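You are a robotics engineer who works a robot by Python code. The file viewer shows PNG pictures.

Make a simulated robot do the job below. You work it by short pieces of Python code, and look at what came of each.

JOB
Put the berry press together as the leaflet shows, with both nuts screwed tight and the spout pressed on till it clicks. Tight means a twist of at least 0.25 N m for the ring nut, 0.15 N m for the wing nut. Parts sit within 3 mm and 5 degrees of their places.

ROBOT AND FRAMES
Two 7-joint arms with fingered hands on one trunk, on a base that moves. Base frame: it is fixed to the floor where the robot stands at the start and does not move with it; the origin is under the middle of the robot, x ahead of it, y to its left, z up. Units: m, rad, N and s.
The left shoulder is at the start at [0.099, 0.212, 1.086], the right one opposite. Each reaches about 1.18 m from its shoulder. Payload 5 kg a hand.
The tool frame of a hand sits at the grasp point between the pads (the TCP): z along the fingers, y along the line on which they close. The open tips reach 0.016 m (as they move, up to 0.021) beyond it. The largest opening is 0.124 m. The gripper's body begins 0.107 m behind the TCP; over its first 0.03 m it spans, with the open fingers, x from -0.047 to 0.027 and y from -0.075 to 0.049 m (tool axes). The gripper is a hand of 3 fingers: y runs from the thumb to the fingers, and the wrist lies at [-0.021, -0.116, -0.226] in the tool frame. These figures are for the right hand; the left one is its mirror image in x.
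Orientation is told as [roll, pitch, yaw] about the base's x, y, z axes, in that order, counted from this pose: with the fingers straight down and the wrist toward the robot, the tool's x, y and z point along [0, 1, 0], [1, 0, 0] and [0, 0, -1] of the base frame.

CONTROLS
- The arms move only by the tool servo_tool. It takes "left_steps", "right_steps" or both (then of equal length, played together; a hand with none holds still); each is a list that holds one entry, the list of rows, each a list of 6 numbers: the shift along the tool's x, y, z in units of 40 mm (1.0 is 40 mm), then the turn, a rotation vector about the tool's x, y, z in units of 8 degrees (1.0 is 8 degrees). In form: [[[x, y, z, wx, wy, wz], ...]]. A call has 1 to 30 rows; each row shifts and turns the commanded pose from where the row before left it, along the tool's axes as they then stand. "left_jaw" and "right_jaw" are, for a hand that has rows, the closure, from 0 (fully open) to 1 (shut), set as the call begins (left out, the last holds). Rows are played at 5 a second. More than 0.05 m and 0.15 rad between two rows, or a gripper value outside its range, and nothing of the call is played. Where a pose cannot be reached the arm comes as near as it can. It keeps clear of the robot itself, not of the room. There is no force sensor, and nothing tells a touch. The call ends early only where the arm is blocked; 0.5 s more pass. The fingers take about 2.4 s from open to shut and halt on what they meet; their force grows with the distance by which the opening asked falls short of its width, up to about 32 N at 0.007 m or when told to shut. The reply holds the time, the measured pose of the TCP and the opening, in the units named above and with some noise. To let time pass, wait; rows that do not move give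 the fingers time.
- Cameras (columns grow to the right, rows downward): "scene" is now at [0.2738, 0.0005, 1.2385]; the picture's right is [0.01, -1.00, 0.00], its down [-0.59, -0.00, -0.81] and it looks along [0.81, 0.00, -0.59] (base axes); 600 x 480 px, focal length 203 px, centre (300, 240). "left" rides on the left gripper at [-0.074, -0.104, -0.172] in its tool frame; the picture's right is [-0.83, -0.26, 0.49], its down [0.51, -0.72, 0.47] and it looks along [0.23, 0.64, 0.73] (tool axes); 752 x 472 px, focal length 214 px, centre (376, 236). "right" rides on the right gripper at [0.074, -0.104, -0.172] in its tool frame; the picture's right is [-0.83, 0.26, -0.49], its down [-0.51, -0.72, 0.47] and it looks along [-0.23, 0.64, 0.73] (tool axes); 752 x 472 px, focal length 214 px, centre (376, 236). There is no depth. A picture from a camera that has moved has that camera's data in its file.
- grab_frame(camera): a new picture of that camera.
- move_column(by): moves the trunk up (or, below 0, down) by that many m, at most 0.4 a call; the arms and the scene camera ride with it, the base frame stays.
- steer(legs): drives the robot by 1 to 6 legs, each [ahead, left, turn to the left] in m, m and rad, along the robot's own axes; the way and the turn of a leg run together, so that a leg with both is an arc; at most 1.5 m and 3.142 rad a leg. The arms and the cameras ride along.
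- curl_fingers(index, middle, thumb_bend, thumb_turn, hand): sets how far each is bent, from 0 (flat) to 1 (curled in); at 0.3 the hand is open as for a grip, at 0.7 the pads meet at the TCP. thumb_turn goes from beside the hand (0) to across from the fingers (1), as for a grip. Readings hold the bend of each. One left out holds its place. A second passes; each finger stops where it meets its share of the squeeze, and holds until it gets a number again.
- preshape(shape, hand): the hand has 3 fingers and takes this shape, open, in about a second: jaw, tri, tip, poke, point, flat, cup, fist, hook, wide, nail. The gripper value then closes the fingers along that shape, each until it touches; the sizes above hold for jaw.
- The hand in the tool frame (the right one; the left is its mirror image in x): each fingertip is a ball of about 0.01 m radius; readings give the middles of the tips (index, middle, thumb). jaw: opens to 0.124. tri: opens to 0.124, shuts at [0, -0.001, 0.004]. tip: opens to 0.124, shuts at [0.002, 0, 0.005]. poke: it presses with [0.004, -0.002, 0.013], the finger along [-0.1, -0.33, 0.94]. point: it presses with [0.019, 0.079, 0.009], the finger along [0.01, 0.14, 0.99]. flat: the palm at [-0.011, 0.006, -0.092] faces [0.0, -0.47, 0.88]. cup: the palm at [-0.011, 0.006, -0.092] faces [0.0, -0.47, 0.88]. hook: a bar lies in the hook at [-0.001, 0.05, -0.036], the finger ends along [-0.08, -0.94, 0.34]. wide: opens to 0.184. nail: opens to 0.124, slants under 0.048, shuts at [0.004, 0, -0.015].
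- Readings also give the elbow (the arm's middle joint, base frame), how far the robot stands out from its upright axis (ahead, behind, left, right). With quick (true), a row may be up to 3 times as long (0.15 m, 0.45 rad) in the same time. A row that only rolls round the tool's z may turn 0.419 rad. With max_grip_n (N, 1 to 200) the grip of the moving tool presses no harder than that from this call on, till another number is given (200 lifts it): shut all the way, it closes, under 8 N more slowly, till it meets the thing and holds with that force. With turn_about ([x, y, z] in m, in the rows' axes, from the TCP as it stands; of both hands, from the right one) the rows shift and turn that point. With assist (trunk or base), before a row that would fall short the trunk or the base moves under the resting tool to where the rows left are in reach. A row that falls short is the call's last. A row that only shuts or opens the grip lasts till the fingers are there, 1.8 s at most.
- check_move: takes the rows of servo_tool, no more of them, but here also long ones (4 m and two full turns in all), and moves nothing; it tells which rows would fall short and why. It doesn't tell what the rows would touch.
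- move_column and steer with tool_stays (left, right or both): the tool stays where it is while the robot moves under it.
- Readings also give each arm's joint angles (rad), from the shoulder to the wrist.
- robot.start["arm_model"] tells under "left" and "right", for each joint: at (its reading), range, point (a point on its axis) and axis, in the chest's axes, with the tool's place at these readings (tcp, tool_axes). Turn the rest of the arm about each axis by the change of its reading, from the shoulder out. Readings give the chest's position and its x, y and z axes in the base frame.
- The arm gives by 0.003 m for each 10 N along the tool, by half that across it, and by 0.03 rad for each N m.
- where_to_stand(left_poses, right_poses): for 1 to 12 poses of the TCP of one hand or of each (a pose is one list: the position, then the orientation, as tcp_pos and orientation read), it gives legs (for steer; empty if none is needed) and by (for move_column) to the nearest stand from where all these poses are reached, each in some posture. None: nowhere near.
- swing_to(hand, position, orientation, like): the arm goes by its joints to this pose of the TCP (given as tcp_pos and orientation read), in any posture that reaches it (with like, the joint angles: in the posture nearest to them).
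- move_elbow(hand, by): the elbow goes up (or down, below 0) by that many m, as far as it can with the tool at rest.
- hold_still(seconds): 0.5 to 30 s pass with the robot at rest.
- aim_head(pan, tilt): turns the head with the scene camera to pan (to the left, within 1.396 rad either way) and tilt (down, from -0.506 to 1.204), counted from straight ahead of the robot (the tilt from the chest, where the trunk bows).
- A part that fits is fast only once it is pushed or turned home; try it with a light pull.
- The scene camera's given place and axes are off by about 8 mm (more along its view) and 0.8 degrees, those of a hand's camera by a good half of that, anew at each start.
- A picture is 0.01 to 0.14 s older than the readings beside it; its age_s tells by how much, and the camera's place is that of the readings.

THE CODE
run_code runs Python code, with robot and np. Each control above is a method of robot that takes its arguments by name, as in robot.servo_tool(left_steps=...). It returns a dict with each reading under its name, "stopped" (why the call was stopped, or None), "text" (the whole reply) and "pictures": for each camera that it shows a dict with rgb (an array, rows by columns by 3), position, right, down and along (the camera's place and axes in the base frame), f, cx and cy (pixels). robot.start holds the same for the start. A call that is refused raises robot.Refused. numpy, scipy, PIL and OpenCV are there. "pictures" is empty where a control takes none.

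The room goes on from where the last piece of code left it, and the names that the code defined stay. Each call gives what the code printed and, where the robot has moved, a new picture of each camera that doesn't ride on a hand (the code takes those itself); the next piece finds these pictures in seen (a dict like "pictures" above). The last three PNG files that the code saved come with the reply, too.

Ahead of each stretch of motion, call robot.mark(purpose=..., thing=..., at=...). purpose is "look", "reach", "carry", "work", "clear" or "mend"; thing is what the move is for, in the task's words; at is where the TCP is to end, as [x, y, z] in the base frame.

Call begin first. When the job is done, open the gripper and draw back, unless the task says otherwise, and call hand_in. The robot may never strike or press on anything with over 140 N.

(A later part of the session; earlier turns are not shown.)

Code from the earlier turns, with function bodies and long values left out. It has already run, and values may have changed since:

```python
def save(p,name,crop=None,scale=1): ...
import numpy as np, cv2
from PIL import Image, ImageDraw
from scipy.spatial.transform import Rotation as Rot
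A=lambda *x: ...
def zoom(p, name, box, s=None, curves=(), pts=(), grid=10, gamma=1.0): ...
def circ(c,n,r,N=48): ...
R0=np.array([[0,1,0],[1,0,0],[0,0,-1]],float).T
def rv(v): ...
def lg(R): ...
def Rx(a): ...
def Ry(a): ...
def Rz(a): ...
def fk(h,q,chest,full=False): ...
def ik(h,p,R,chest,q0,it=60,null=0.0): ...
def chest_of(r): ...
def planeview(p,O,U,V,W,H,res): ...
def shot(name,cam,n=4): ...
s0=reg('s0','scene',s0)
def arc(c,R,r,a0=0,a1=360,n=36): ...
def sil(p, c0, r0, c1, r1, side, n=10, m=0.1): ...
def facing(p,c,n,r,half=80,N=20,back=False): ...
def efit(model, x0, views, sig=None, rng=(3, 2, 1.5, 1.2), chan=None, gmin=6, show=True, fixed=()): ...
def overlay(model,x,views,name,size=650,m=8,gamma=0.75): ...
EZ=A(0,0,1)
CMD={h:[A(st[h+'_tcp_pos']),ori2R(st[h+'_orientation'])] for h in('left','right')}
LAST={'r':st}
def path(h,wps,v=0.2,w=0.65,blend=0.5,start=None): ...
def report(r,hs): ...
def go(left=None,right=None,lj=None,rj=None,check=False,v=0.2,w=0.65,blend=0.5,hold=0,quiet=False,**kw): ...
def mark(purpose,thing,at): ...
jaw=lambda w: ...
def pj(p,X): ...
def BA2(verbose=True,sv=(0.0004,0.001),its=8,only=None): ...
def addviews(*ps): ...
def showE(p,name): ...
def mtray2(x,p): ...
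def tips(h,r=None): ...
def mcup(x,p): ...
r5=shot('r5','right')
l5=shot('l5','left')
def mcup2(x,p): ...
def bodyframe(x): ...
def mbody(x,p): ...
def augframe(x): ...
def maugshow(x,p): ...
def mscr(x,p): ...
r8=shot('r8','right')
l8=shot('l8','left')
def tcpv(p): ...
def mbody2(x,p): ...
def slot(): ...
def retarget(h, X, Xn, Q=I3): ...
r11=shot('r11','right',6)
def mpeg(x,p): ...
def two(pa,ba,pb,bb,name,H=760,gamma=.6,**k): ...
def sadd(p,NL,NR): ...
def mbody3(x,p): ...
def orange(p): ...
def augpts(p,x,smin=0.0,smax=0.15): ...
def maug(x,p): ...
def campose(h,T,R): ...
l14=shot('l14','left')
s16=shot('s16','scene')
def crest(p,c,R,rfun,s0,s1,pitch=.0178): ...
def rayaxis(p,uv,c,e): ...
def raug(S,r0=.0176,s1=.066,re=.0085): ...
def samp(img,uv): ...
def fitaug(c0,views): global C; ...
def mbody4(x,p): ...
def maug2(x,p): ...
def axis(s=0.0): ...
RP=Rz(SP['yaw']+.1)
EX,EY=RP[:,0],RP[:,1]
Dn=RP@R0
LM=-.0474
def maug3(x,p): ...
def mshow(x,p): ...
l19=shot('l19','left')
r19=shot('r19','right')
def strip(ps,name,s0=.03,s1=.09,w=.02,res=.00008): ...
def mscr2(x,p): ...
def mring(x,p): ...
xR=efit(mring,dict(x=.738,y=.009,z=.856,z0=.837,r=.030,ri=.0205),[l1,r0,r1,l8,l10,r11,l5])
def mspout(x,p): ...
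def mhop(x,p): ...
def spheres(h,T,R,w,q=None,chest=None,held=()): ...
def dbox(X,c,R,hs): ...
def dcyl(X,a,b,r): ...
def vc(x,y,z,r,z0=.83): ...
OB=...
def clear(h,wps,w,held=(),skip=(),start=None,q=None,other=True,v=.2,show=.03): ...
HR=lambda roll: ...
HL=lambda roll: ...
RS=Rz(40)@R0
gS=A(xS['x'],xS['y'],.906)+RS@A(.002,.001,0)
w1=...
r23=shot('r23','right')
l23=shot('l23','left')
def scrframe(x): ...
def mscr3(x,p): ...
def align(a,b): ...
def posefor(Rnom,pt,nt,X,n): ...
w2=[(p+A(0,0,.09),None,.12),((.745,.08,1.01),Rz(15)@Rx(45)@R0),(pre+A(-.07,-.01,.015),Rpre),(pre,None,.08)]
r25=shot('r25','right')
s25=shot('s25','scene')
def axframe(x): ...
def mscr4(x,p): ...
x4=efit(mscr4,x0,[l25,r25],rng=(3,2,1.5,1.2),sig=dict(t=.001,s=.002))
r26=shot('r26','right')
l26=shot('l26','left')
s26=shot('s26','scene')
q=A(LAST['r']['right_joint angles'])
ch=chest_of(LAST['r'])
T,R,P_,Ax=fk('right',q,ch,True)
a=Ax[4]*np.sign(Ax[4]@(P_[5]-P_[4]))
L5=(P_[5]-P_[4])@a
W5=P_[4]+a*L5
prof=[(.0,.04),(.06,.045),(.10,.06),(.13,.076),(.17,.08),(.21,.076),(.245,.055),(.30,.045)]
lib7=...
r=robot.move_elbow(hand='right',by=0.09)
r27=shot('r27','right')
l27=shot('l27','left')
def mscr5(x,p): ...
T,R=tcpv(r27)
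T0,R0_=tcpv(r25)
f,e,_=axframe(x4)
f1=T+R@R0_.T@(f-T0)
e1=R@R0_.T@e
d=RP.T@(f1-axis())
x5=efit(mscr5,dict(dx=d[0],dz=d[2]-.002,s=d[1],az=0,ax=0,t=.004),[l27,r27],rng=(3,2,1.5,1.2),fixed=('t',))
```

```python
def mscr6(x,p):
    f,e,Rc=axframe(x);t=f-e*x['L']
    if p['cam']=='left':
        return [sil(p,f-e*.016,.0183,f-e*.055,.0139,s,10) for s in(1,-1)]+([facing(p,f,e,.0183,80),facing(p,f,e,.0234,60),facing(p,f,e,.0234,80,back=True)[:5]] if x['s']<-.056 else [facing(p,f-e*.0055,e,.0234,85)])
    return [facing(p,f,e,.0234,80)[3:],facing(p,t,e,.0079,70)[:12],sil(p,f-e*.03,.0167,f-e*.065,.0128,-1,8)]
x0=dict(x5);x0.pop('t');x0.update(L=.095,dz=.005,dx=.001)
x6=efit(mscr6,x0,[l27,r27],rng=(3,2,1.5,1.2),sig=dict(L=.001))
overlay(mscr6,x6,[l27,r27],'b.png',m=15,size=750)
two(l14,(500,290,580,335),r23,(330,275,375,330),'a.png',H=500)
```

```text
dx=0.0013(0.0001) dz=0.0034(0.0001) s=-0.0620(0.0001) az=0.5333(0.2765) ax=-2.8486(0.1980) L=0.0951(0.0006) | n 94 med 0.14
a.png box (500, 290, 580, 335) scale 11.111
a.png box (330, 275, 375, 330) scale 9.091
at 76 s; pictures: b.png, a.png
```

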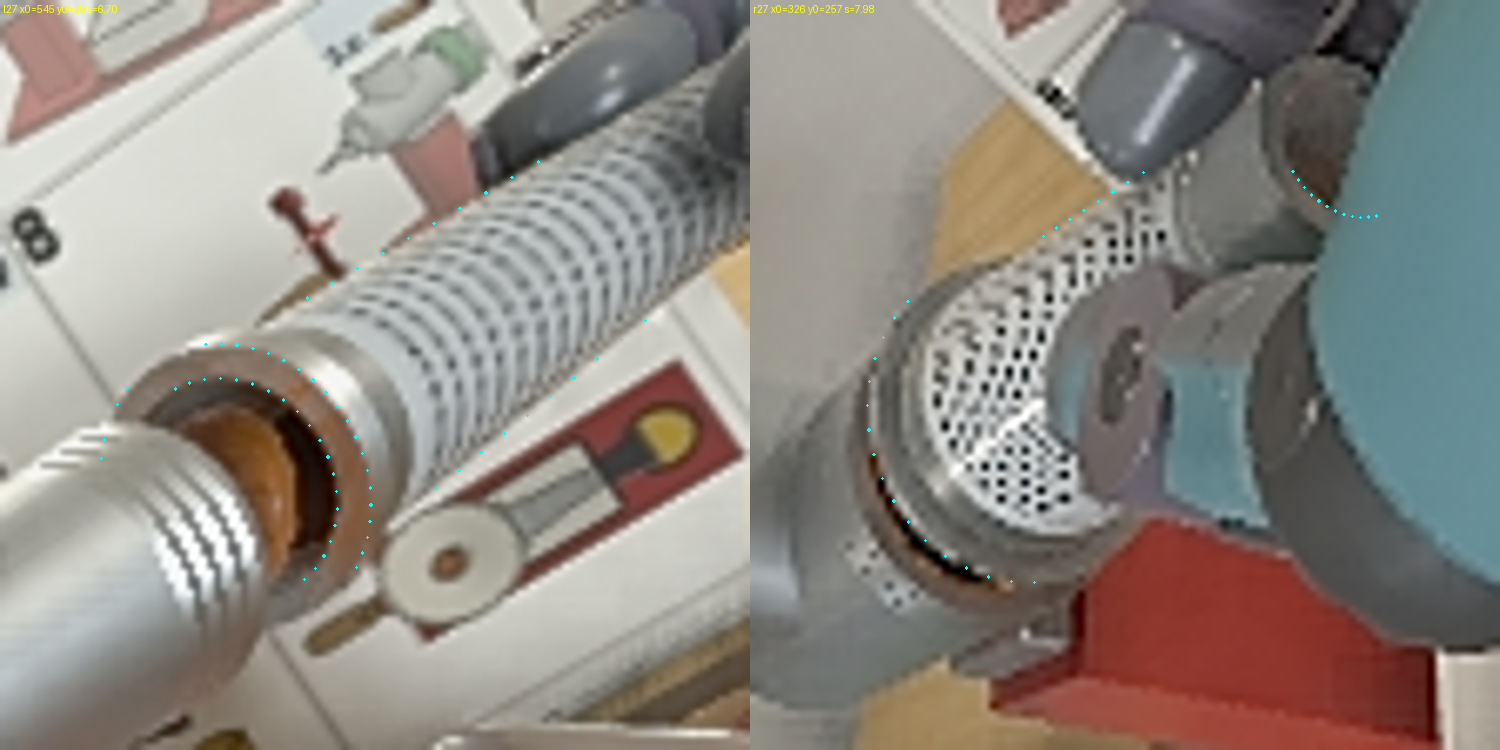

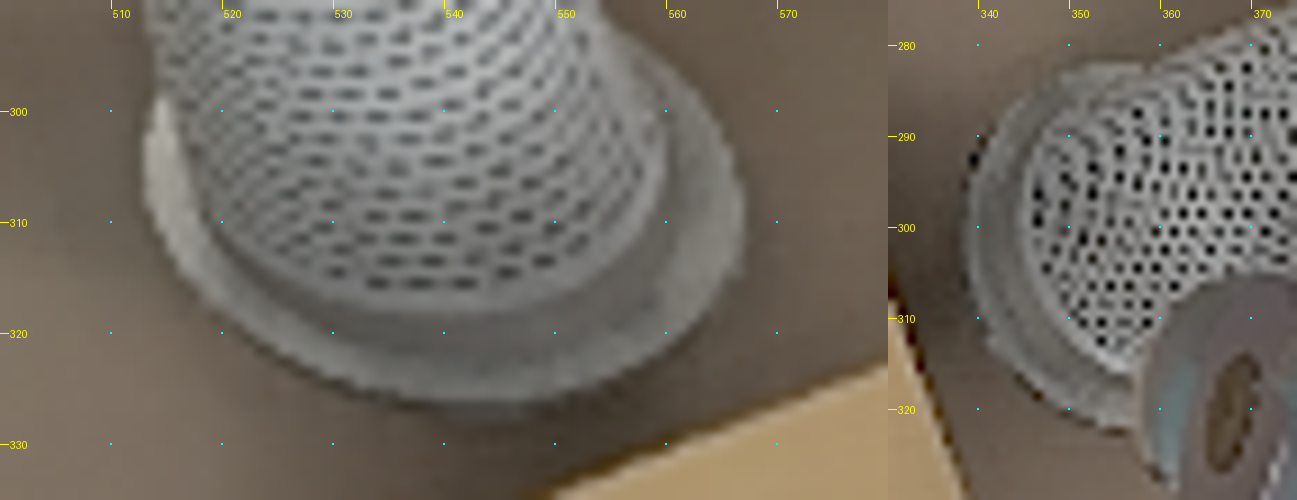

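```python
f,e,_=axframe(x6);Q=rv(.8*lg(align(e,EY)))
CMD['right'][0]=CMD['right'][0].copy()
pa,Ra=retarget('right',f,axis(-.060),Q);pb_,Rb_=retarget('right',f,axis(LM-.003),Q)
mark('work','screen',pb_+EY*.003)
r=go(right=[(pa,Ra,.015),(pb_,Rb_,.02)],blend=.3)
r28=shot('r28','right');l28=shot('l28','left')
addviews(r28,l28)
def mscr7(x,p):
    f,e,Rc=axframe(x);t=f-e*.095
    if p['cam']=='left':
        return [sil(p,f-e*.016,.0183,f-e*.055,.0139,s,10) for s in(1,-1)]+[facing(p,f-e*.004,e,.0234,85)]
    return [facing(p,f-e*.004,e,.0234,80)[3:],facing(p,t,e,.0079,70)[:12],sil(p,f-e*.03,.0167,f-e*.065,.0128,-1,8)]
x7=efit(mscr7,dict(dx=0,dz=0,s=LM-.003,az=0,ax=0),[l28,r28],rng=(2,1.5,1.2))
overlay(mscr7,x7,[l28,r28],'b.png',m=20,size=750)
```

```text
right tcp [0.8666 0.0318 0.9792] err mm [ 1.3 -0.7  1.2] deg [ 0.23  0.18 -0.18] w 0.0142 elbow [ 0.43 -0.51  0.91] q [ 1.67  0.73 -1.1   1.78 -2.36  0.25 -0.94] t 77.6
scene [ 10.5   0.2 -14.9 -11.4  -2.9   3.9] +- [0.7 0.6 0.5 0.8 0.9 0.5]
left [ 1.4 -3.4  2.1 -6.3 -3.5  1.9] +- [0.2 0.3 0.3 0.4 0.4 0.4]
right [-1.1 -0.1  5.7 -1.9 -4.  -0.3] +- [0.2 0.3 0.3 0.3 0.3 0.3]
r28 62 0.04 36 0.10 [-0.8 -0.1 -0.6 -0.7  0.5  2.1]
l28 59 0.03 35 0.27 [ 0.4 -0.9  0.2 -0.7 -0.5  0.1]
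{'x': np.float64(0.863), 'y': np.float64(0.0665), 'yaw': np.float64(-3.3553), 'zt': np.float64(0.8443), 'mz': np.float64(0.8354), 'cz': np.float64(0.9418)}
dx=0.0004(0.0001) dz=0.0010(0.0001) s=-0.0492(0.0002) az=-0.2956(0.2254) ax=1.1788(0.2024) | n 67 med 0.20
at 78 s; pictures: scene, b.png
```

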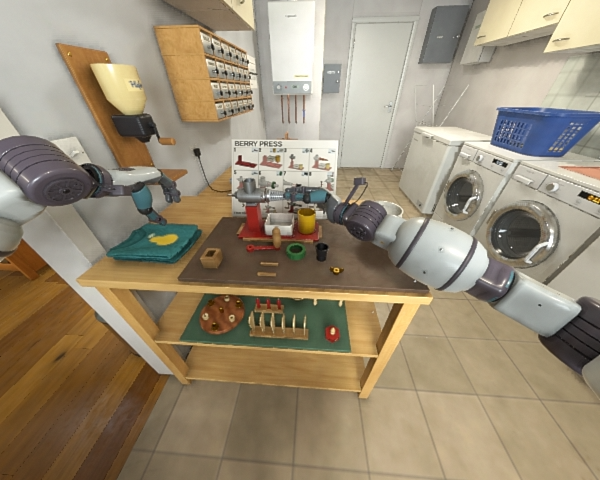

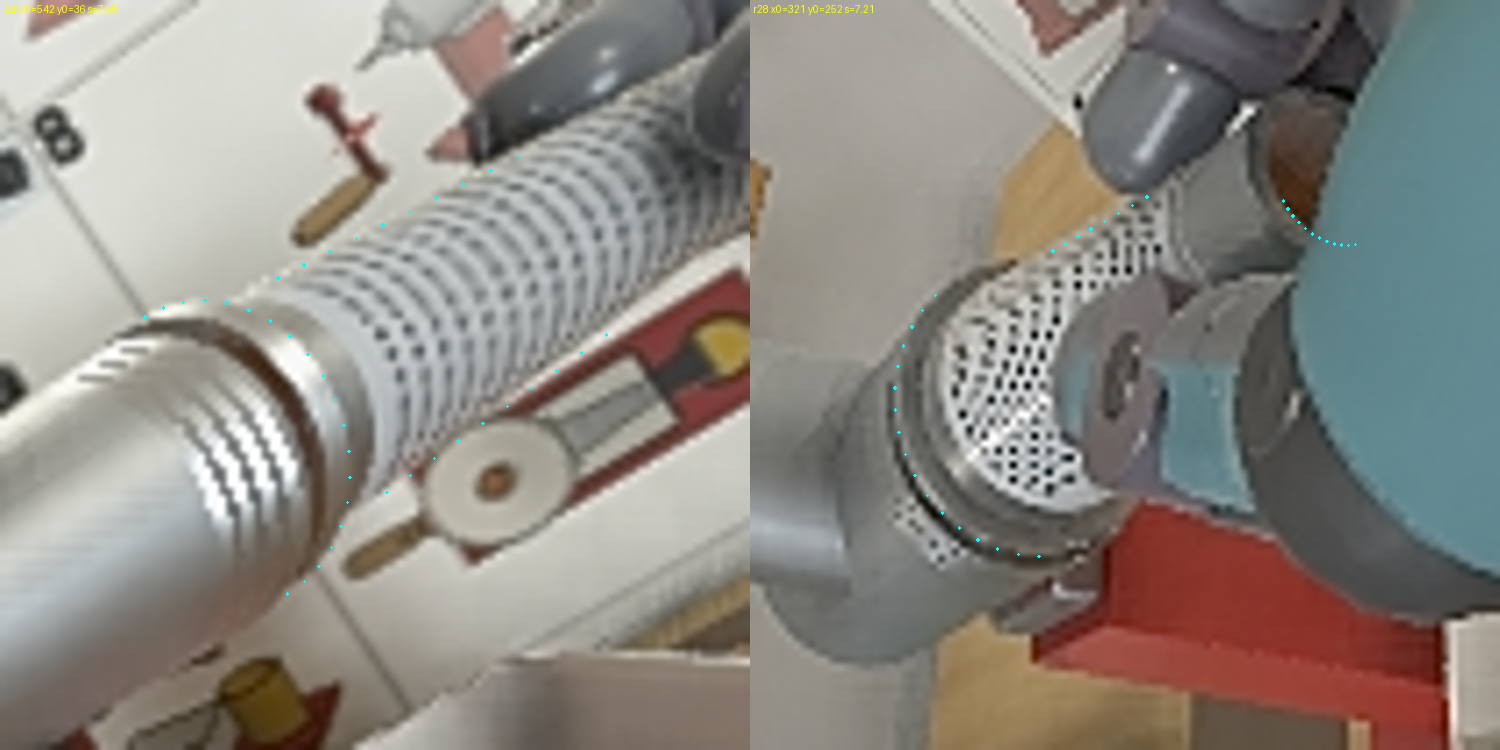

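```python
f,e,_=axframe(x7);Q=rv(.5*lg(align(e,EY)))
pa,Ra=retarget('right',f,axis(LM+.0025)+A(0,0,.0002),Q)
r=go(right=[(pa,Ra,.012)],blend=.1)
r29=shot('r29','right');l29=shot('l29','left')
addviews(r29,l29)
x7=efit(mscr7,dict(dx=0,dz=0,s=LM,az=0,ax=0),[l29,r29],rng=(2,1.5,1.2))
overlay(mscr7,x7,[l29,r29],'b.png',m=20,size=750)
def armclear(h,r=None):
    r=r or LAST['r'];S=spheres(h,*CMD[h],r[h+'_gripper_width'],A(r[h+'_joint angles']),chest_of(r))
    o=sorted((f(c)-rr,n,k) for n,c,rr in S if n in('arm','wrist','elbow','cam') for k,f in OB.items());print('now:',[(n,k,round(d*1000)) for d,n,k in o[:4]])
armclear('right')
```

```text
right tcp [0.8653 0.0359 0.9785] err mm [-0.1 -1.   0.5] deg [ 0.32  0.08 -0.3 ] w 0.0142 elbow [ 0.43 -0.51  0.91] q [ 1.67  0.72 -1.1   1.78 -2.37  0.26 -0.94] t 79.0
scene [ 10.5   0.3 -15.  -11.4  -2.8   4. ] +- [0.7 0.6 0.5 0.8 0.9 0.5]
left [ 1.5 -3.4  2.1 -6.2 -3.6  2. ] +- [0.2 0.3 0.3 0.4 0.4 0.3]
right [-1.1 -0.1  5.7 -2.  -4.  -0.3] +- [0.2 0.3 0.3 0.3 0.3 0.3]
r29 61 0.05 36 0.08 [ 0.4  0.1 -0.1 -1.2  0.6  0.7]
l29 60 0.04 37 0.19 [ 0.4 -0.3 -0.3  0.3  0.3  1.3]
{'x': np.float64(0.8629), 'y': np.float64(0.0665), 'yaw': np.float64(-3.366), 'zt': np.float64(0.8444), 'mz': np.float64(0.8354), 'cz': np.float64(0.9418)}
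dx=0.0012(0.0002) dz=-0.0001(0.0001) s=-0.0470(0.0002) az=-1.1943(0.2434) ax=0.3802(0.1846) | n 66 med 0.28
now: [('arm', 'table', 17), ('arm', 'table', 23), ('wrist', 'hopper', 51), ('arm', 'table', 55)]
at 79 s; pictures: scene, b.png
```

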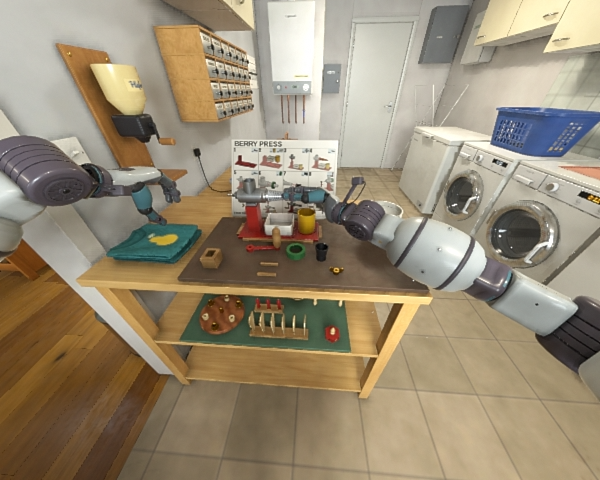

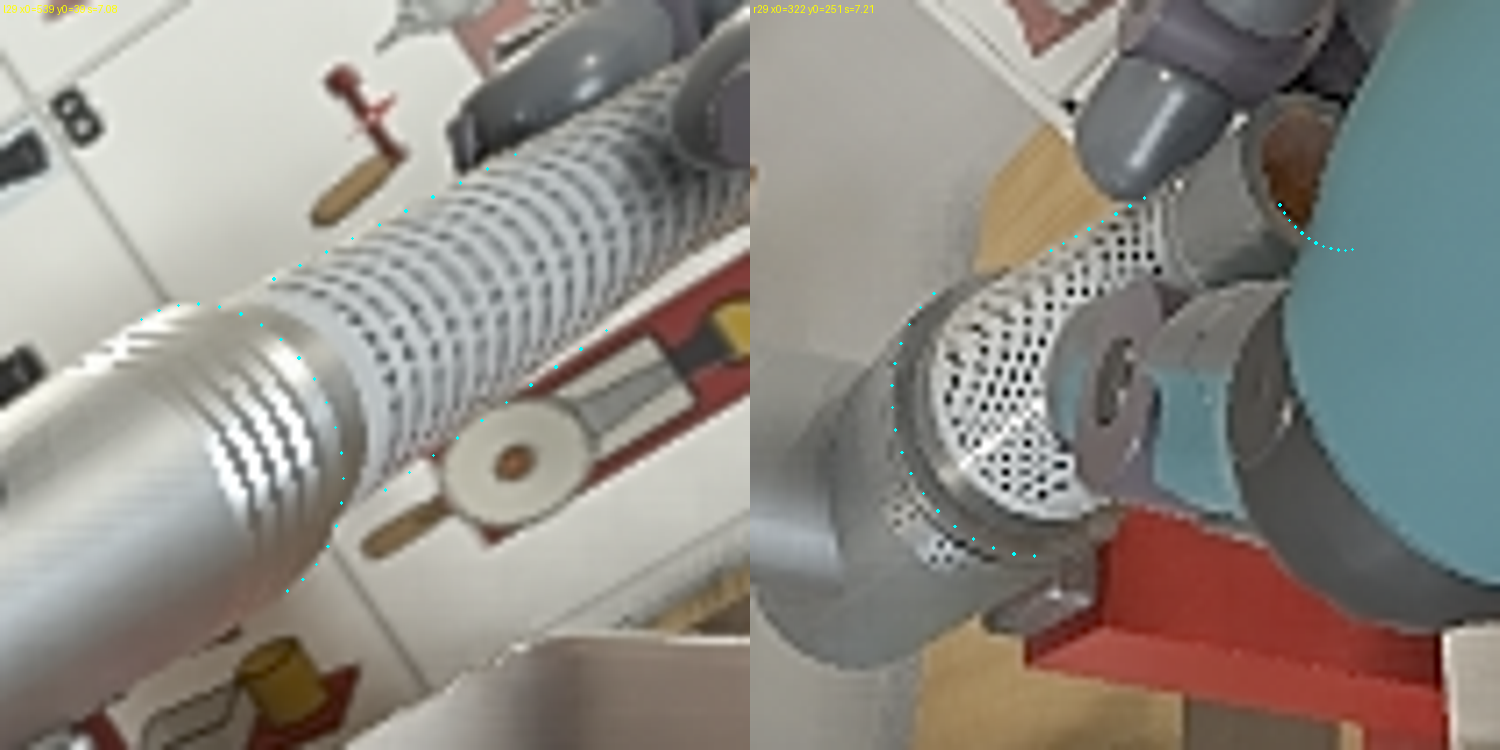

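```python
def toolview(p,T,R,name,x=0,res=.00025):
    im=planeview(p,T+R@A(x,-.1,-.16),R[:,1],R[:,2],int(.19/res),int(.19/res),res)
    im=Image.fromarray((255*(np.clip(im,0,255)/255)**.7).astype(np.uint8));d=ImageDraw.Draw(im)
    for y in range(-9,9):
        d.text(((y/100+.1)/res,2),str(y),fill=(255,255,0))
        for z in range(-15,3): u,v=(y/100+.1)/res,(z/100+.16)/res;d.rectangle([u-1,v-1,u,v],fill=(0,255,255))
    for z in range(-15,3): d.text((2,(z/100+.16)/res),str(z),fill=(255,255,0))
    print(R.T@(p['position']-T));return np.asarray(im)
Image.fromarray(np.hstack([toolview(r29,*tcpv(l29),''),toolview(l23,*tcpv(r23),'')])).save('a.png')
Image.fromarray(np.hstack([toolview(l5,*tcpv(r5),''),toolview(r8,*tcpv(l8),'')])).save('b.png')
```

```text
[-0.4975  0.0474 -0.079 ]
[ 0.1374 -0.0743 -0.1864]
[ 0.2899 -0.2678 -0.3086]
[-0.1582 -0.1233 -0.1627]
at 79 s; pictures: a.png, b.png
```

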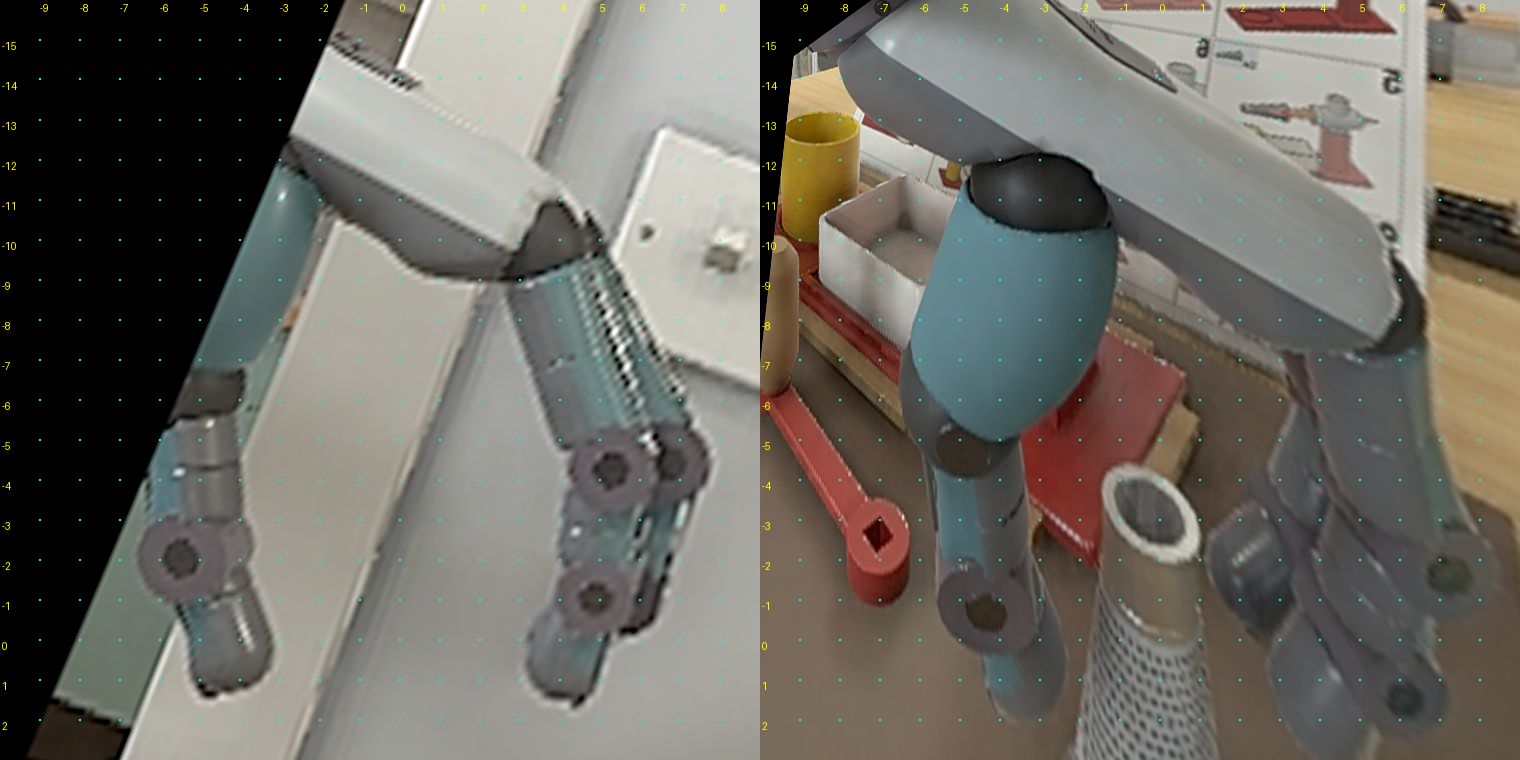

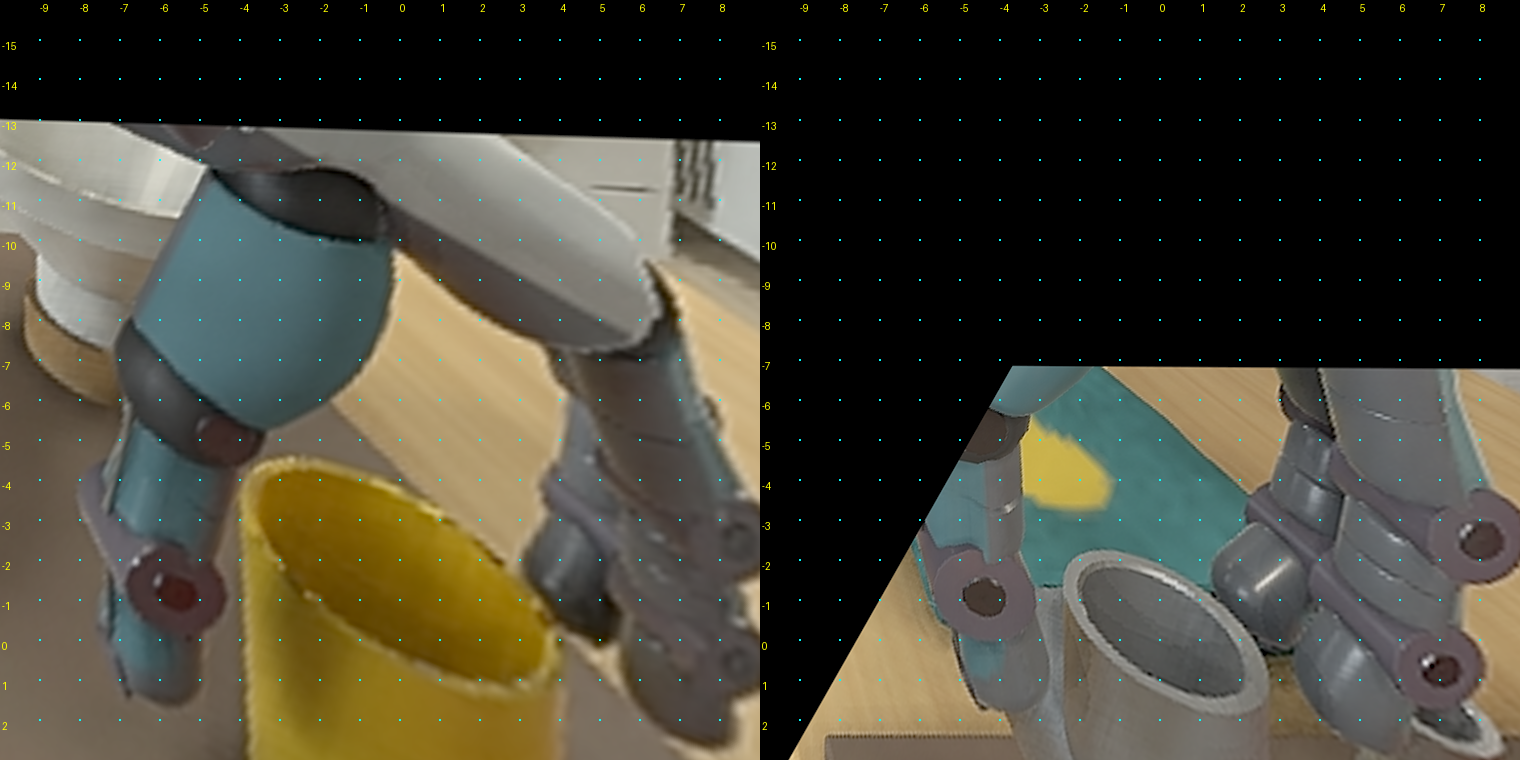

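```python
def mcup3(x,p):
    t=A(x['x'],x['y'],x['z']);b=A(x['x'],x['y'],.847)
    return [facing(p,t,EZ,x['r'],back=True),facing(p,t,EZ,x['r']-.002,70),sil(p,b,.028,t,x['r'],1),sil(p,b,.028,t,x['r'],-1)]
xc=efit(mcup3,dict(x=.8575,y=-.027,z=.915,r=.03),[l19,l14,s16,r19,r11],chan=(.5,.5,-1))
print(RP.T@(A(xc['x'],xc['y'],xc['z'])-axis()))
OB['cup']=vc(xc['x'],xc['y'],xc['z'],.0302)
OB['scr']=lambda X:min(dcyl(X,axis(-.142),axis(-.11),.0115),dcyl(X,axis(-.11),axis(-.08),.0155),dcyl(X,axis(-.08),axis(-.047),.019))
for k in('screen','auger'): OB.pop(k)
def handsph(w):
    d=w-.061;S=[]
    def chain(n,pts,k=3):
        for a,b in zip(pts[:-1],pts[1:]):
            for t in np.arange(k)/k: S.append((n,*(A(a)*(1-t)+A(b)*t)))
        S.append((n,*pts[-1]))
    chain('index',[(.009,w/2+.01,.005,.01),(.010,.048+.46*d,-.012,.0115),(.011,.053+.33*d,-.044,.0115),(.012,.037,-.10,.012)],4)
    chain('middle',[(-.016,w/2+.01,.005,.01),(-.016,.054+.46*d,-.012,.0115),(-.015,.065+.33*d,-.045,.0115),(-.014,.042,-.10,.012)],5)
    chain('thumb',[(0,-w/2-.012,.003,.011),(0,-.053-.45*d,-.021,.013),(.002,-.048-.25*d,-.062,.013),(.004,-.037,-.088,.018),(.005,-.028,-.11,.017)])
    for x in(-.029,-.009,.011): chain('palm',[(x,.031,-.106,.015),(x,.005,-.113,.019),(x*.9,-.05,-.148,.022)],2)
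    chain('wrist',[(-.012,-.066,-.162,.036),(-.021,-.10,-.205,.038)],2)
    chain('cam',[(.02,-.08,-.17,.012),(.05,-.095,-.178,.012),(.078,-.112,-.182,.024)],1)
    return S
def spheres(h,T,R,w,q=None,chest=None,held=()):
    m=1 if h=='right' else -1
    out=[(n,T+R@A(m*x,y,z),r) for n,x,y,z,r in handsph(w)]+[('held',T+R@A(c),r) for c,r in held]
    if q is not None:
        _,_,P,Ax=fk(h,q,chest,True);a=Ax[4]*np.sign(Ax[4]@(P[5]-P[4]));W5=P[4]+a*((P[5]-P[4])@a)
        out+=[('arm',W5-a*s,r) for s,r in((.06,.047),(.15,.08),(.19,.08),(.28,.048),(.35,.05))]+[('elbow',P[3],.078)]+[('wrist',W5+Ax[5]*s,.044) for s in(-.02,.02)]
    return out
def ringpose(roll,s,bx=0,by=0,c=(-.003,-.002,.0045)):
    # s: axial place of the middle of the three fingertips; by>0 puts the hand's body towards tool +x, bx>0 towards tool -y
    R=HR(roll)@Ry(-by)@Rx(-bx);return axis(s)-R@A(c),R
def evalpose(h,T,R,w,q,ch,skip=()):
    q,e,_=ik(h,T,R,ch,q,it=25);o={}
    for n,c,r in spheres(h,T,R,w,q,ch):
        for k,f in OB.items():
            if k not in skip: o[n,k]=min(o.get((n,k),9),f(c)-r)
    return q,e,' '.join('%s-%s %.0f'%(*k,d*1000) for k,d in sorted(o.items(),key=lambda t:t[1])[:4])
ch=chest_of(LAST['r'])
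for bx,by,s in((0,0,-.062),(0,0,-.050),(6,0,-.062),(0,15,-.060),(5,15,-.060),(5,15,-.047),(0,25,-.057)):
    print('bx',bx,'by',by,'s',s);q=A(LAST['r']['right_joint angles'])
    for roll in(-20,0,20,40,60,80,100,120):
        T,R=ringpose(roll,s,bx,by);q,e,t=evalpose('right',T,R,.07,q,ch,skip=('ring','barrel'));print('  ',roll,t,'| q6 %.2f err %.3f'%(q[5],e))
```

```text
x=0.8584(0.0001) y=-0.0268(0.0001) z=0.9173(0.0001) r=0.0296(0.0001) | n 188 med 0.16
[ 0.0003 -0.1789 -0.0544]
bx 0 by 0 s -0.062
   -20 arm-table -36 wrist-spout 3 palm-cup 4 thumb-scr 9 | q6 -0.03 err 0.000
   0 thumb-scr 9 palm-cup 9 arm-table 10 palm-scr 18 | q6 0.17 err 0.000
   20 palm-cup 4 thumb-scr 9 palm-scr 18 middle-cup 18 | q6 0.29 err 0.000
   40 palm-cup -2 middle-cup 4 thumb-scr 9 palm-scr 18 | q6 0.37 err 0.000
   60 middle-cup -6 palm-cup -2 thumb-scr 9 middle-tray 10 | q6 0.58 err 0.000
   80 middle-cup -8 palm-cup 2 index-cup 3 middle-tray 5 | q6 0.82 err 0.000
   100 middle-cup -4 index-cup -3 palm-cup 4 thumb-scr 9 | q6 1.04 err 0.000
   120 index-cup -3 palm-cup 4 middle-cup 9 thumb-scr 9 | q6 1.24 err 0.000
bx 0 by 0 s -0.05
   -20 arm-table -38 wrist-spout -6 palm-cup -1 thumb-scr 5 | q6 -0.02 err 0.000
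   0 thumb-scr 5 palm-scr 7 arm-table 7 palm-cup 9 | q6 0.18 err 0.000
   20 palm-cup 4 thumb-scr 5 palm-scr 7 index-scr 20 | q6 0.31 err 0.000
   40 palm-cup -2 thumb-scr 5 palm-scr 7 middle-cup 7 | q6 0.41 err 0.000
   60 palm-cup -2 middle-cup -2 thumb-scr 5 palm-scr 6 | q6 0.61 err 0.000
   80 middle-cup -5 palm-cup 2 thumb-scr 5 middle-tray 5 | q6 0.83 err 0.000
   100 index-cup 1 middle-cup 1 palm-cup 4 thumb-scr 5 | q6 1.05 err 0.000
   120 index-cup 1 palm-cup 4 thumb-scr 5 palm-scr 6 | q6 1.25 err 0.000
bx 6 by 0 s -0.062
   -20 arm-table -66 wrist-spout -18 palm-cup -1 thumb-scr 15 | q6 0.08 err 0.000
   0 arm-table -21 palm-cup 9 thumb-scr 15 index-scr 18 | q6 0.35 err 0.000
   20 palm-cup 8 thumb-scr 15 index-scr 18 palm-scr 18 | q6 0.57 err 0.000
   40 palm-cup 6 middle-cup 7 thumb-scr 15 index-scr 18 | q6 0.77 err 0.000
   60 middle-cup -2 palm-cup 8 middle-tray 14 thumb-scr 15 | q6 0.97 err 0.000
   80 middle-cup -4 index-cup 9 middle-tray 11 palm-cup 14 | q6 1.17 err 0.000
   100 middle-cup 1 index-cup 2 middle-tray 15 thumb-scr 15 | q6 1.36 err 0.000
   120 index-cup 2 middle-cup 13 palm-cup 14 thumb-scr 15 | q6 1.54 err 0.000
bx 0 by 15 s -0.06
   -20 thumb-scr 15 palm-scr 17 index-scr 19 middle-scr 20 | q6 0.23 err 0.000
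   0 thumb-scr 15 palm-scr 17 index-scr 19 middle-scr 20 | q6 0.32 err 0.000
   20 thumb-scr 15 palm-scr 17 index-scr 19 middle-scr 20 | q6 0.36 err 0.000
   40 thumb-scr 15 palm-scr 17 index-scr 19 middle-scr 20 | q6 0.57 err 0.000
   60 middle-cup 11 palm-cup 13 thumb-scr 15 middle-tray 16 | q6 0.82 err 0.000
   80 middle-cup -3 palm-cup 7 middle-tray 8 thumb-scr 15 | q6 1.06 err 0.000
   100 middle-cup -8 index-cup 1 palm-cup 2 middle-tray 7 | q6 1.28 err 0.000
   120 index-cup -12 palm-cup -10 middle-cup -7 index-tray 13 | q6 1.48 err 0.000
bx 5 by 15 s -0.06
   -20 arm-table -7 thumb-scr 15 palm-scr 17 middle-scr 19 | q6 0.32 err 0.000
   0 thumb-scr 15 palm-scr 17 middle-scr 19 index-scr 20 | q6 0.49 err 0.000
   20 thumb-scr 15 palm-scr 17 middle-scr 19 index-scr 20 | q6 0.63 err 0.000
   40 thumb-scr 15 palm-scr 17 middle-scr 19 index-scr 20 | q6 0.80 err 0.000
   60 middle-cup 13 thumb-scr 15 palm-scr 17 middle-scr 19 | q6 1.01 err 0.000
   80 middle-cup 1 middle-tray 12 thumb-scr 15 palm-scr 17 | q6 1.23 err 0.000
   100 middle-cup -5 index-cup 7 palm-cup 11 middle-tray 11 | q6 1.44 err 0.000
   120 index-cup -5 middle-cup -3 palm-cup -2 thumb-scr 15 | q6 1.63 err 0.000
bx 5 by 15 s -0.047
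   -20 arm-table -10 palm-scr 5 thumb-scr 15 middle-scr 18 | q6 0.34 err 0.000
   0 palm-scr 5 thumb-scr 15 middle-scr 18 index-scr 20 | q6 0.52 err 0.000
   20 palm-scr 5 thumb-scr 15 middle-scr 18 index-scr 20 | q6 0.66 err 0.000
   40 palm-scr 5 thumb-scr 15 middle-scr 18 index-scr 20 | q6 0.84 err 0.000
   60 palm-scr 5 thumb-scr 15 thumb-throat 17 middle-scr 18 | q6 1.04 err 0.000
   80 palm-scr 5 middle-cup 8 middle-tray 12 thumb-throat 13 | q6 1.25 err 0.000
   100 middle-cup 1 palm-scr 5 middle-tray 11 palm-cup 12 | q6 1.45 err 0.000
   120 index-cup -1 palm-cup -1 middle-cup 1 palm-scr 5 | q6 1.64 err 0.000
bx 0 by 25 s -0.057
   -20 thumb-scr 15 palm-scr 17 index-scr 19 middle-scr 20 | q6 0.40 err 0.000
   0 thumb-scr 15 palm-scr 17 index-scr 19 middle-scr 20 | q6 0.46 err 0.000
   20 thumb-scr 15 palm-scr 17 index-scr 19 middle-scr 20 | q6 0.57 err 0.000
   40 thumb-scr 15 palm-scr 17 index-scr 19 middle-scr 20 | q6 0.79 err 0.000
   60 thumb-scr 15 palm-scr 17 index-scr 19 middle-scr 20 | q6 1.04 err 0.000
   80 middle-tray 9 middle-cup 10 palm-cup 11 thumb-scr 15 | q6 1.28 err 0.000
   100 middle-cup -5 palm-cup 2 middle-tray 6 index-tray 13 | q6 1.51 err 0.000
   120 middle-cup -13 palm-cup -10 cam-leaflet -5 index-cup 3 | q6 1.71 err 0.000
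at 79 s; pictures: none, as the robot has not moved
```

```python
def sim(h,wps,q,start,null=0,W=None):
    X=path(h,wps,start=start);X=X[np.linspace(0,len(X)-1,60).astype(int)]
    for x in X: q,e1,e2=ik(h,x[:3],Rot.from_quat(x[3:]).as_matrix(),ch,q,it=6,null=null)
    return np.round(q,2),np.round(fk(h,q,ch,True)[2][3],3)
print(sim('right',w2,A(2.14,.18,-1.39,1.58,-2.05,1.24,-2.42),(gS,RS)),'real [1.48 0.76 -0.77 1.76 -1.69 0.47 -1.74] .86')
print(sim('right',w1,A(2.24,.33,-1.37,1.53,-2.15,1.55,-1.92),(A(.8645,.079,.9757),Dn)),'real [2.14 0.18 -1.39 1.58 -2.05 1.24 -2.42] 1.06')
lib7c=lib7[lib7.index('def clear'):].replace('null=.02','null=0');exec(lib7c)
OB['handle']=vc(.7665,.068,.912,.013);OB['spout']=vc(.7178,-.0665,.8804,.02);OB['ring']=vc(.739,.0091,.8555,.0288)
RR=Rz(-3)@R0@Ry(-12);CT=A(-.003,-.002,.0045)
gR=A(xR['x'],xR['y']-.0005,.8555-.0063)-RR@CT
p=CMD['right'][0].copy();Rc=CMD['right'][1]
w3=[(p,None,.1,.5),(p+A(0,-.012,.05),Rx(-12)@Rc,.1),((.78,0,1.02),RP@Rx(40)@R0),(gR+A(0,.004,.075),RR),(gR,None,.07)]
q=clear('right',w3,.072,skip=('ring',))
heldR=[(CT+Ry(12)@A(.02*np.cos(a),.02*np.sin(a),.004),.0105) for a in np.arange(8)*np.pi/4]
for roll in(0,15):
    pre,Rpre=ringpose(roll,-.162,0,12)
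    w4=[(gR+A(0,0,.07),None,.12),(pre+A(-.07,-.01,.01),Rpre),(pre,None,.08),(ringpose(roll,-.062,0,12)[0],None,.05)]
    clear('right',w4,.055,heldR,skip=('ring','scr','barrel'),start=(gR,RR),q=q,show=.04)
go(right=w3,check=True)
```

```text
(array([ 1.49,  0.77, -0.79,  1.77, -1.69,  0.44, -1.73]), array([ 0.389, -0.526,  0.866])) real [1.48 0.76 -0.77 1.76 -1.69 0.47 -1.74] .86
(array([ 2.13,  0.18, -1.38,  1.58, -2.06,  1.25, -2.42]), array([ 0.576, -0.264,  1.056])) real [2.14 0.18 -1.39 1.58 -2.05 1.24 -2.42] 1.06
index-table -1@39; thumb-table 2@39; middle-table 4@39; palm-cup 9@0; index-tray 9@39; middle-scr 12@14; middle-tray 14@39; middle-cup 16@39; index-handle 16@39; arm-table 18@0; thumb-scr 20@0; index-scr 26@0; palm-handle 29@39 | ik 0.000 [ 2.43  0.43 -1.84  1.92 -2.09  1.51 -1.61] elbow [ 0.54 -0.38  1.18]
held-table -2@0; index-table -1@0; thumb-table 2@0; middle-table 4@0; index-handle 14@0; index-tray 16@0; middle-tray 17@0; middle-cup 21@0; held-handle 24@5; held-cup 24@26; held-throat 28@39; held-spout 28@0; palm-handle 29@0; held-column 30@39; palm-cup 34@35; index-cup 38@11 | ik 0.000 [ 1.86  0.68 -1.28  1.74 -2.32  0.32 -1.19] elbow [ 0.47 -0.49  0.96]
held-table -2@0; index-table -1@0; thumb-table 2@0; middle-table 4@0; index-handle 14@0; index-tray 16@0; middle-tray 17@0; middle-cup 21@0; held-handle 24@5; held-cup 25@26; held-throat 28@39; held-spout 28@0; palm-cup 28@38; palm-handle 29@0; held-column 30@39; index-cup 34@12; middle-column 38@39 | ik 0.000 [ 1.99  0.69 -1.39  1.72 -1.97  0.4  -1.22] elbow [ 0.48 -0.49  1.01]
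26 rows: every row is in reach
right fingertips at the last pose, as now bent (base frame): [[0.754, 0.018, 0.847], [0.756, -0.006, 0.851], [0.721, 0.012, 0.849]]
at 79 s; pictures: scene
```

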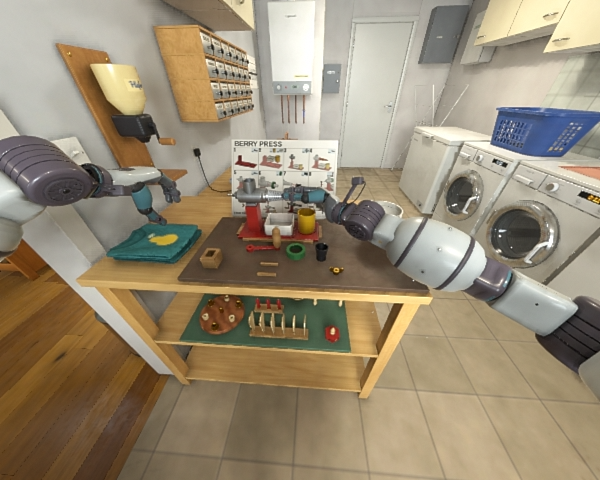

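```python
RR=Rz(-3)@R0@Ry(-8)
gR=A(xR['x'],xR['y']-.0003,.8555-.0058)-RR@CT
w3=[(p,None,.1,.6),(p+A(0,-.012,.05),Rx(-12)@Rc,.1),((.78,0,1.02),RP@Rx(40)@R0),(gR+A(0,.003,.075),RR),(gR+A(0,0,.022),None,.08)]
mark('reach','ring nut',gR)
r=go(right=w3,rj=jaw(.072))
r30=shot('r30','right');l30=shot('l30','left');s30=shot('s30','scene')
addviews(r30,l30,s30)
tp=tips('right');print(tp,tcpv(r30)[0]-CMD['right'][0])
def mscr8(x,p):
    f,e,Rc=axframe(x);t=f-e*.095
    o=[sil(p,f-e*.016,.0183,f-e*.075,.0116,s,14) for s in(1,-1)]+[sil(p,f-e*.078,.011,t,.011,s,5) for s in(1,-1)]
    return o+[facing(p,t,e,.011,70)]
x8=efit(mscr8,dict(dx=0,dz=0,s=LM,az=0,ax=0),[l30,s30],rng=(2,1.5,1.2),sig=dict(dx=.0005,az=.5))
overlay(mscr8,x8,[l30,s30],'b.png',m=20,size=750)
zoom(r30,'a.png',(280,150,450,360),gamma=.6,curves=[circ(t,t-r30['position'],.01) for t in tp]+[circ(A(xR['x'],xR['y'],.8555),EZ,.0288)])
```

```text
right tcp [0.7416 0.0117 0.8743] err mm [ 0.4 -0.6 -1.4] deg [-0.06 -0.11 -0.07] w 0.0707 elbow [ 0.53 -0.39  1.18] q [ 2.45  0.47 -1.82  1.94 -2.07  1.47 -1.6 ] t 86.6
scene [ 10.8   0.2 -15.1 -11.5  -3.1   4. ] +- [0.7 0.6 0.5 0.8 0.9 0.5]
left [ 1.5 -3.5  2.1 -6.3 -3.6  2. ] +- [0.2 0.3 0.3 0.4 0.4 0.3]
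right [-1.1 -0.1  5.7 -1.9 -4.  -0.3] +- [0.2 0.3 0.3 0.3 0.3 0.3]
r30 20 0.03 64 0.10 [-0.2  0.5 -0.2 -0.1  0.3  0.1]
l30 62 0.03 38 0.23 [-0.2 -1.1  0.3  0.5  0.5  0.4]
s30 17 0.09 126 0.15 [-0.  -0.1  0.  -0.   0.1  0.2]
{'x': np.float64(0.863), 'y': np.float64(0.0665), 'yaw': np.float64(-3.358), 'zt': np.float64(0.8444), 'mz': np.float64(0.8355), 'cz': np.float64(0.9418)}
[[ 0.7867  0.0161  0.8683]
 [ 0.7858 -0.0065  0.8728]
 [ 0.6948  0.0135  0.8717]] [ 0.0001 -0.0001 -0.0016]
dx=0.0005(0.0009) dz=-0.0027(0.0004) s=-0.0477(0.0012) az=0.1169(0.4412) ax=-0.5768(0.2318) | n 81 med 0.20
a.png box (280, 150, 450, 360) scale 5.714
at 87 s; pictures: scene, b.png, a.png
```

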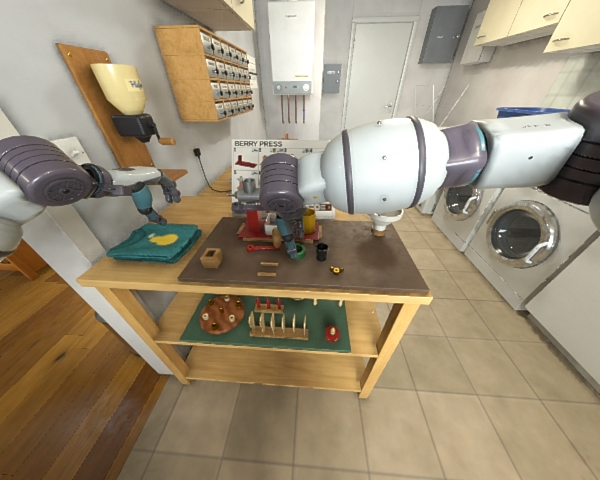

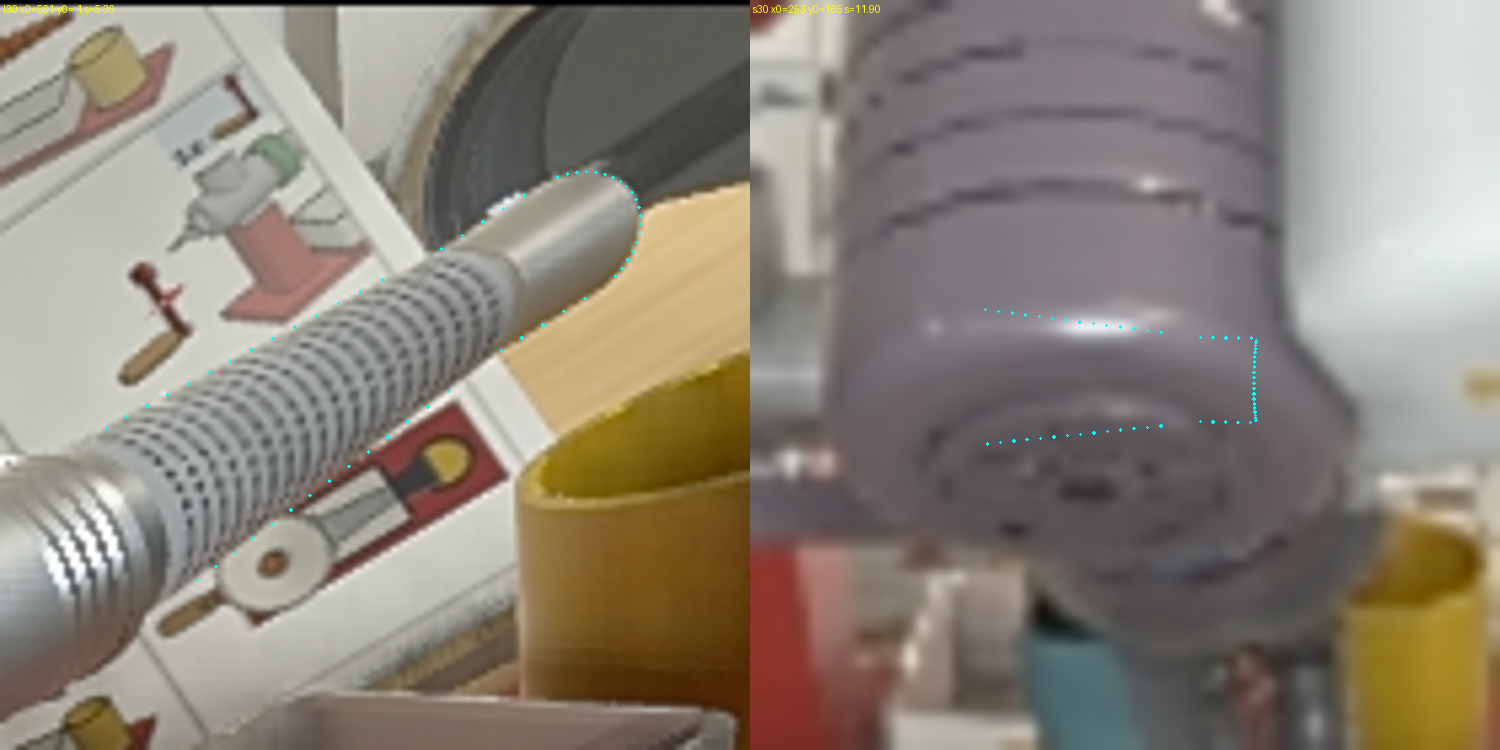

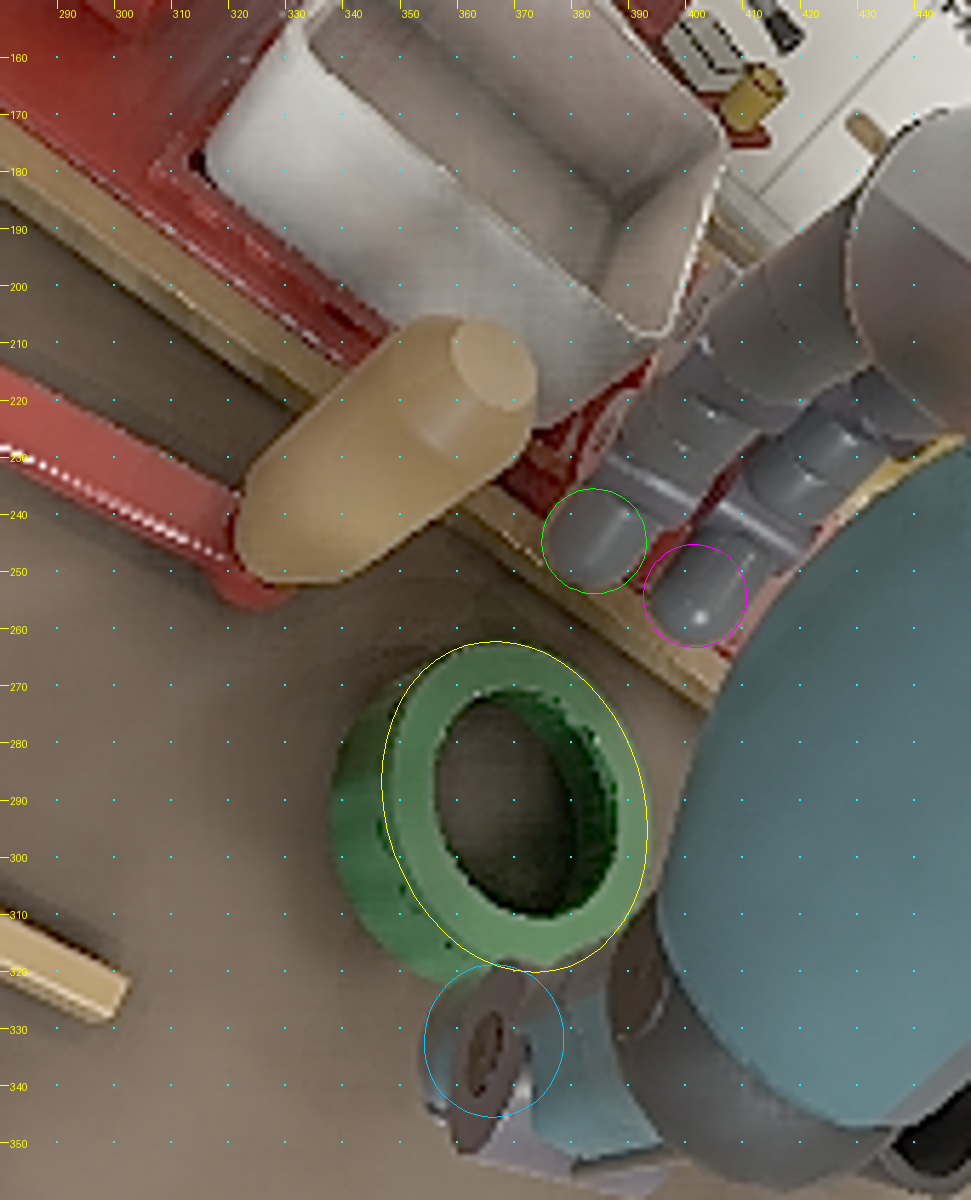

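```python
r=go(right=[(gR+A(0,0,.0015),None,.05)],blend=.3,quiet=True)
r=go(right=[],rj=1,max_grip_n=25); print(r['right_fingertips'],r['right_bend'])
r31=shot('r31','right');l31=shot('l31','left')
addviews(r31,l31)
G_=(-.7,1,-.3)
def mring2(x,p):
    t,R=scrframe(x);n=R[:,2];b=t-n*x['h']
    return [(arc(t,R,.0199,0,360,40),(-.2,1,-.2)),(arc(b,R,.0288,60,150,14),G_)]
xr=efit(mring2,dict(x=.739,y=.0091,z=.8555,rx=0,ry=0,h=.0197),[r31],sig=dict(z=.0005,rx=.5,ry=.5),fixed=('h',))
overlay(mring2,xr,[r31],'a.png',m=25,size=900)
t,R=scrframe(xr);T,Rt=tcpv(r31);held_b=Rt.T@(t-T);held_n=Rt.T@(-R[:,2]);print(held_b,held_n,tips('right'))
```

```text
right tcp [0.7412 0.012  0.8534] err mm [-0.  -0.2 -1.9] deg [-0.02 -0.19 -0.09] w 0.0513 elbow [ 0.53 -0.39  1.17] q [ 2.43  0.46 -1.84  1.94 -2.1   1.46 -1.59] t 89.2
[[0.0088, 0.0335, 0.0052], [-0.0168, 0.0344, 0.0045], [0.0002, -0.0377, 0.0036]] [0.55, 0.54, 0.53, 1.0]
scene [ 10.8   0.2 -15.1 -11.5  -3.1   4. ] +- [0.7 0.6 0.5 0.8 0.9 0.5]
left [ 1.5 -3.5  2.1 -6.3 -3.7  2. ] +- [0.2 0.3 0.3 0.4 0.3 0.3]
right [-1.  -0.2  5.7 -1.9 -4.  -0.3] +- [0.2 0.3 0.3 0.3 0.3 0.3]
r31 21 0.05 48 0.17 [0.  0.1 0.2 0.  0.3 0.5]
l31 62 0.03 39 0.21 [-0.3 -1.1  0.3  0.6  0.3  0.3]
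{'x': np.float64(0.863), 'y': np.float64(0.0665), 'yaw': np.float64(-3.3558), 'zt': np.float64(0.8443), 'mz': np.float64(0.8355), 'cz': np.float64(0.9418)}
x=0.7399(0.0003) y=0.0079(0.0003) z=0.8548(0.0006) rx=-0.3319(0.5088) ry=0.3362(0.4631) | n 42 med 0.17
[-0.0045 -0.0011 -0.0006] [ 0.1333 -0.0085  0.991 ] [[ 0.7751  0.0182  0.8471]
 [ 0.7746 -0.007   0.8514]
 [ 0.7035  0.0138  0.8496]]
at 89 s; pictures: scene, a.png
```

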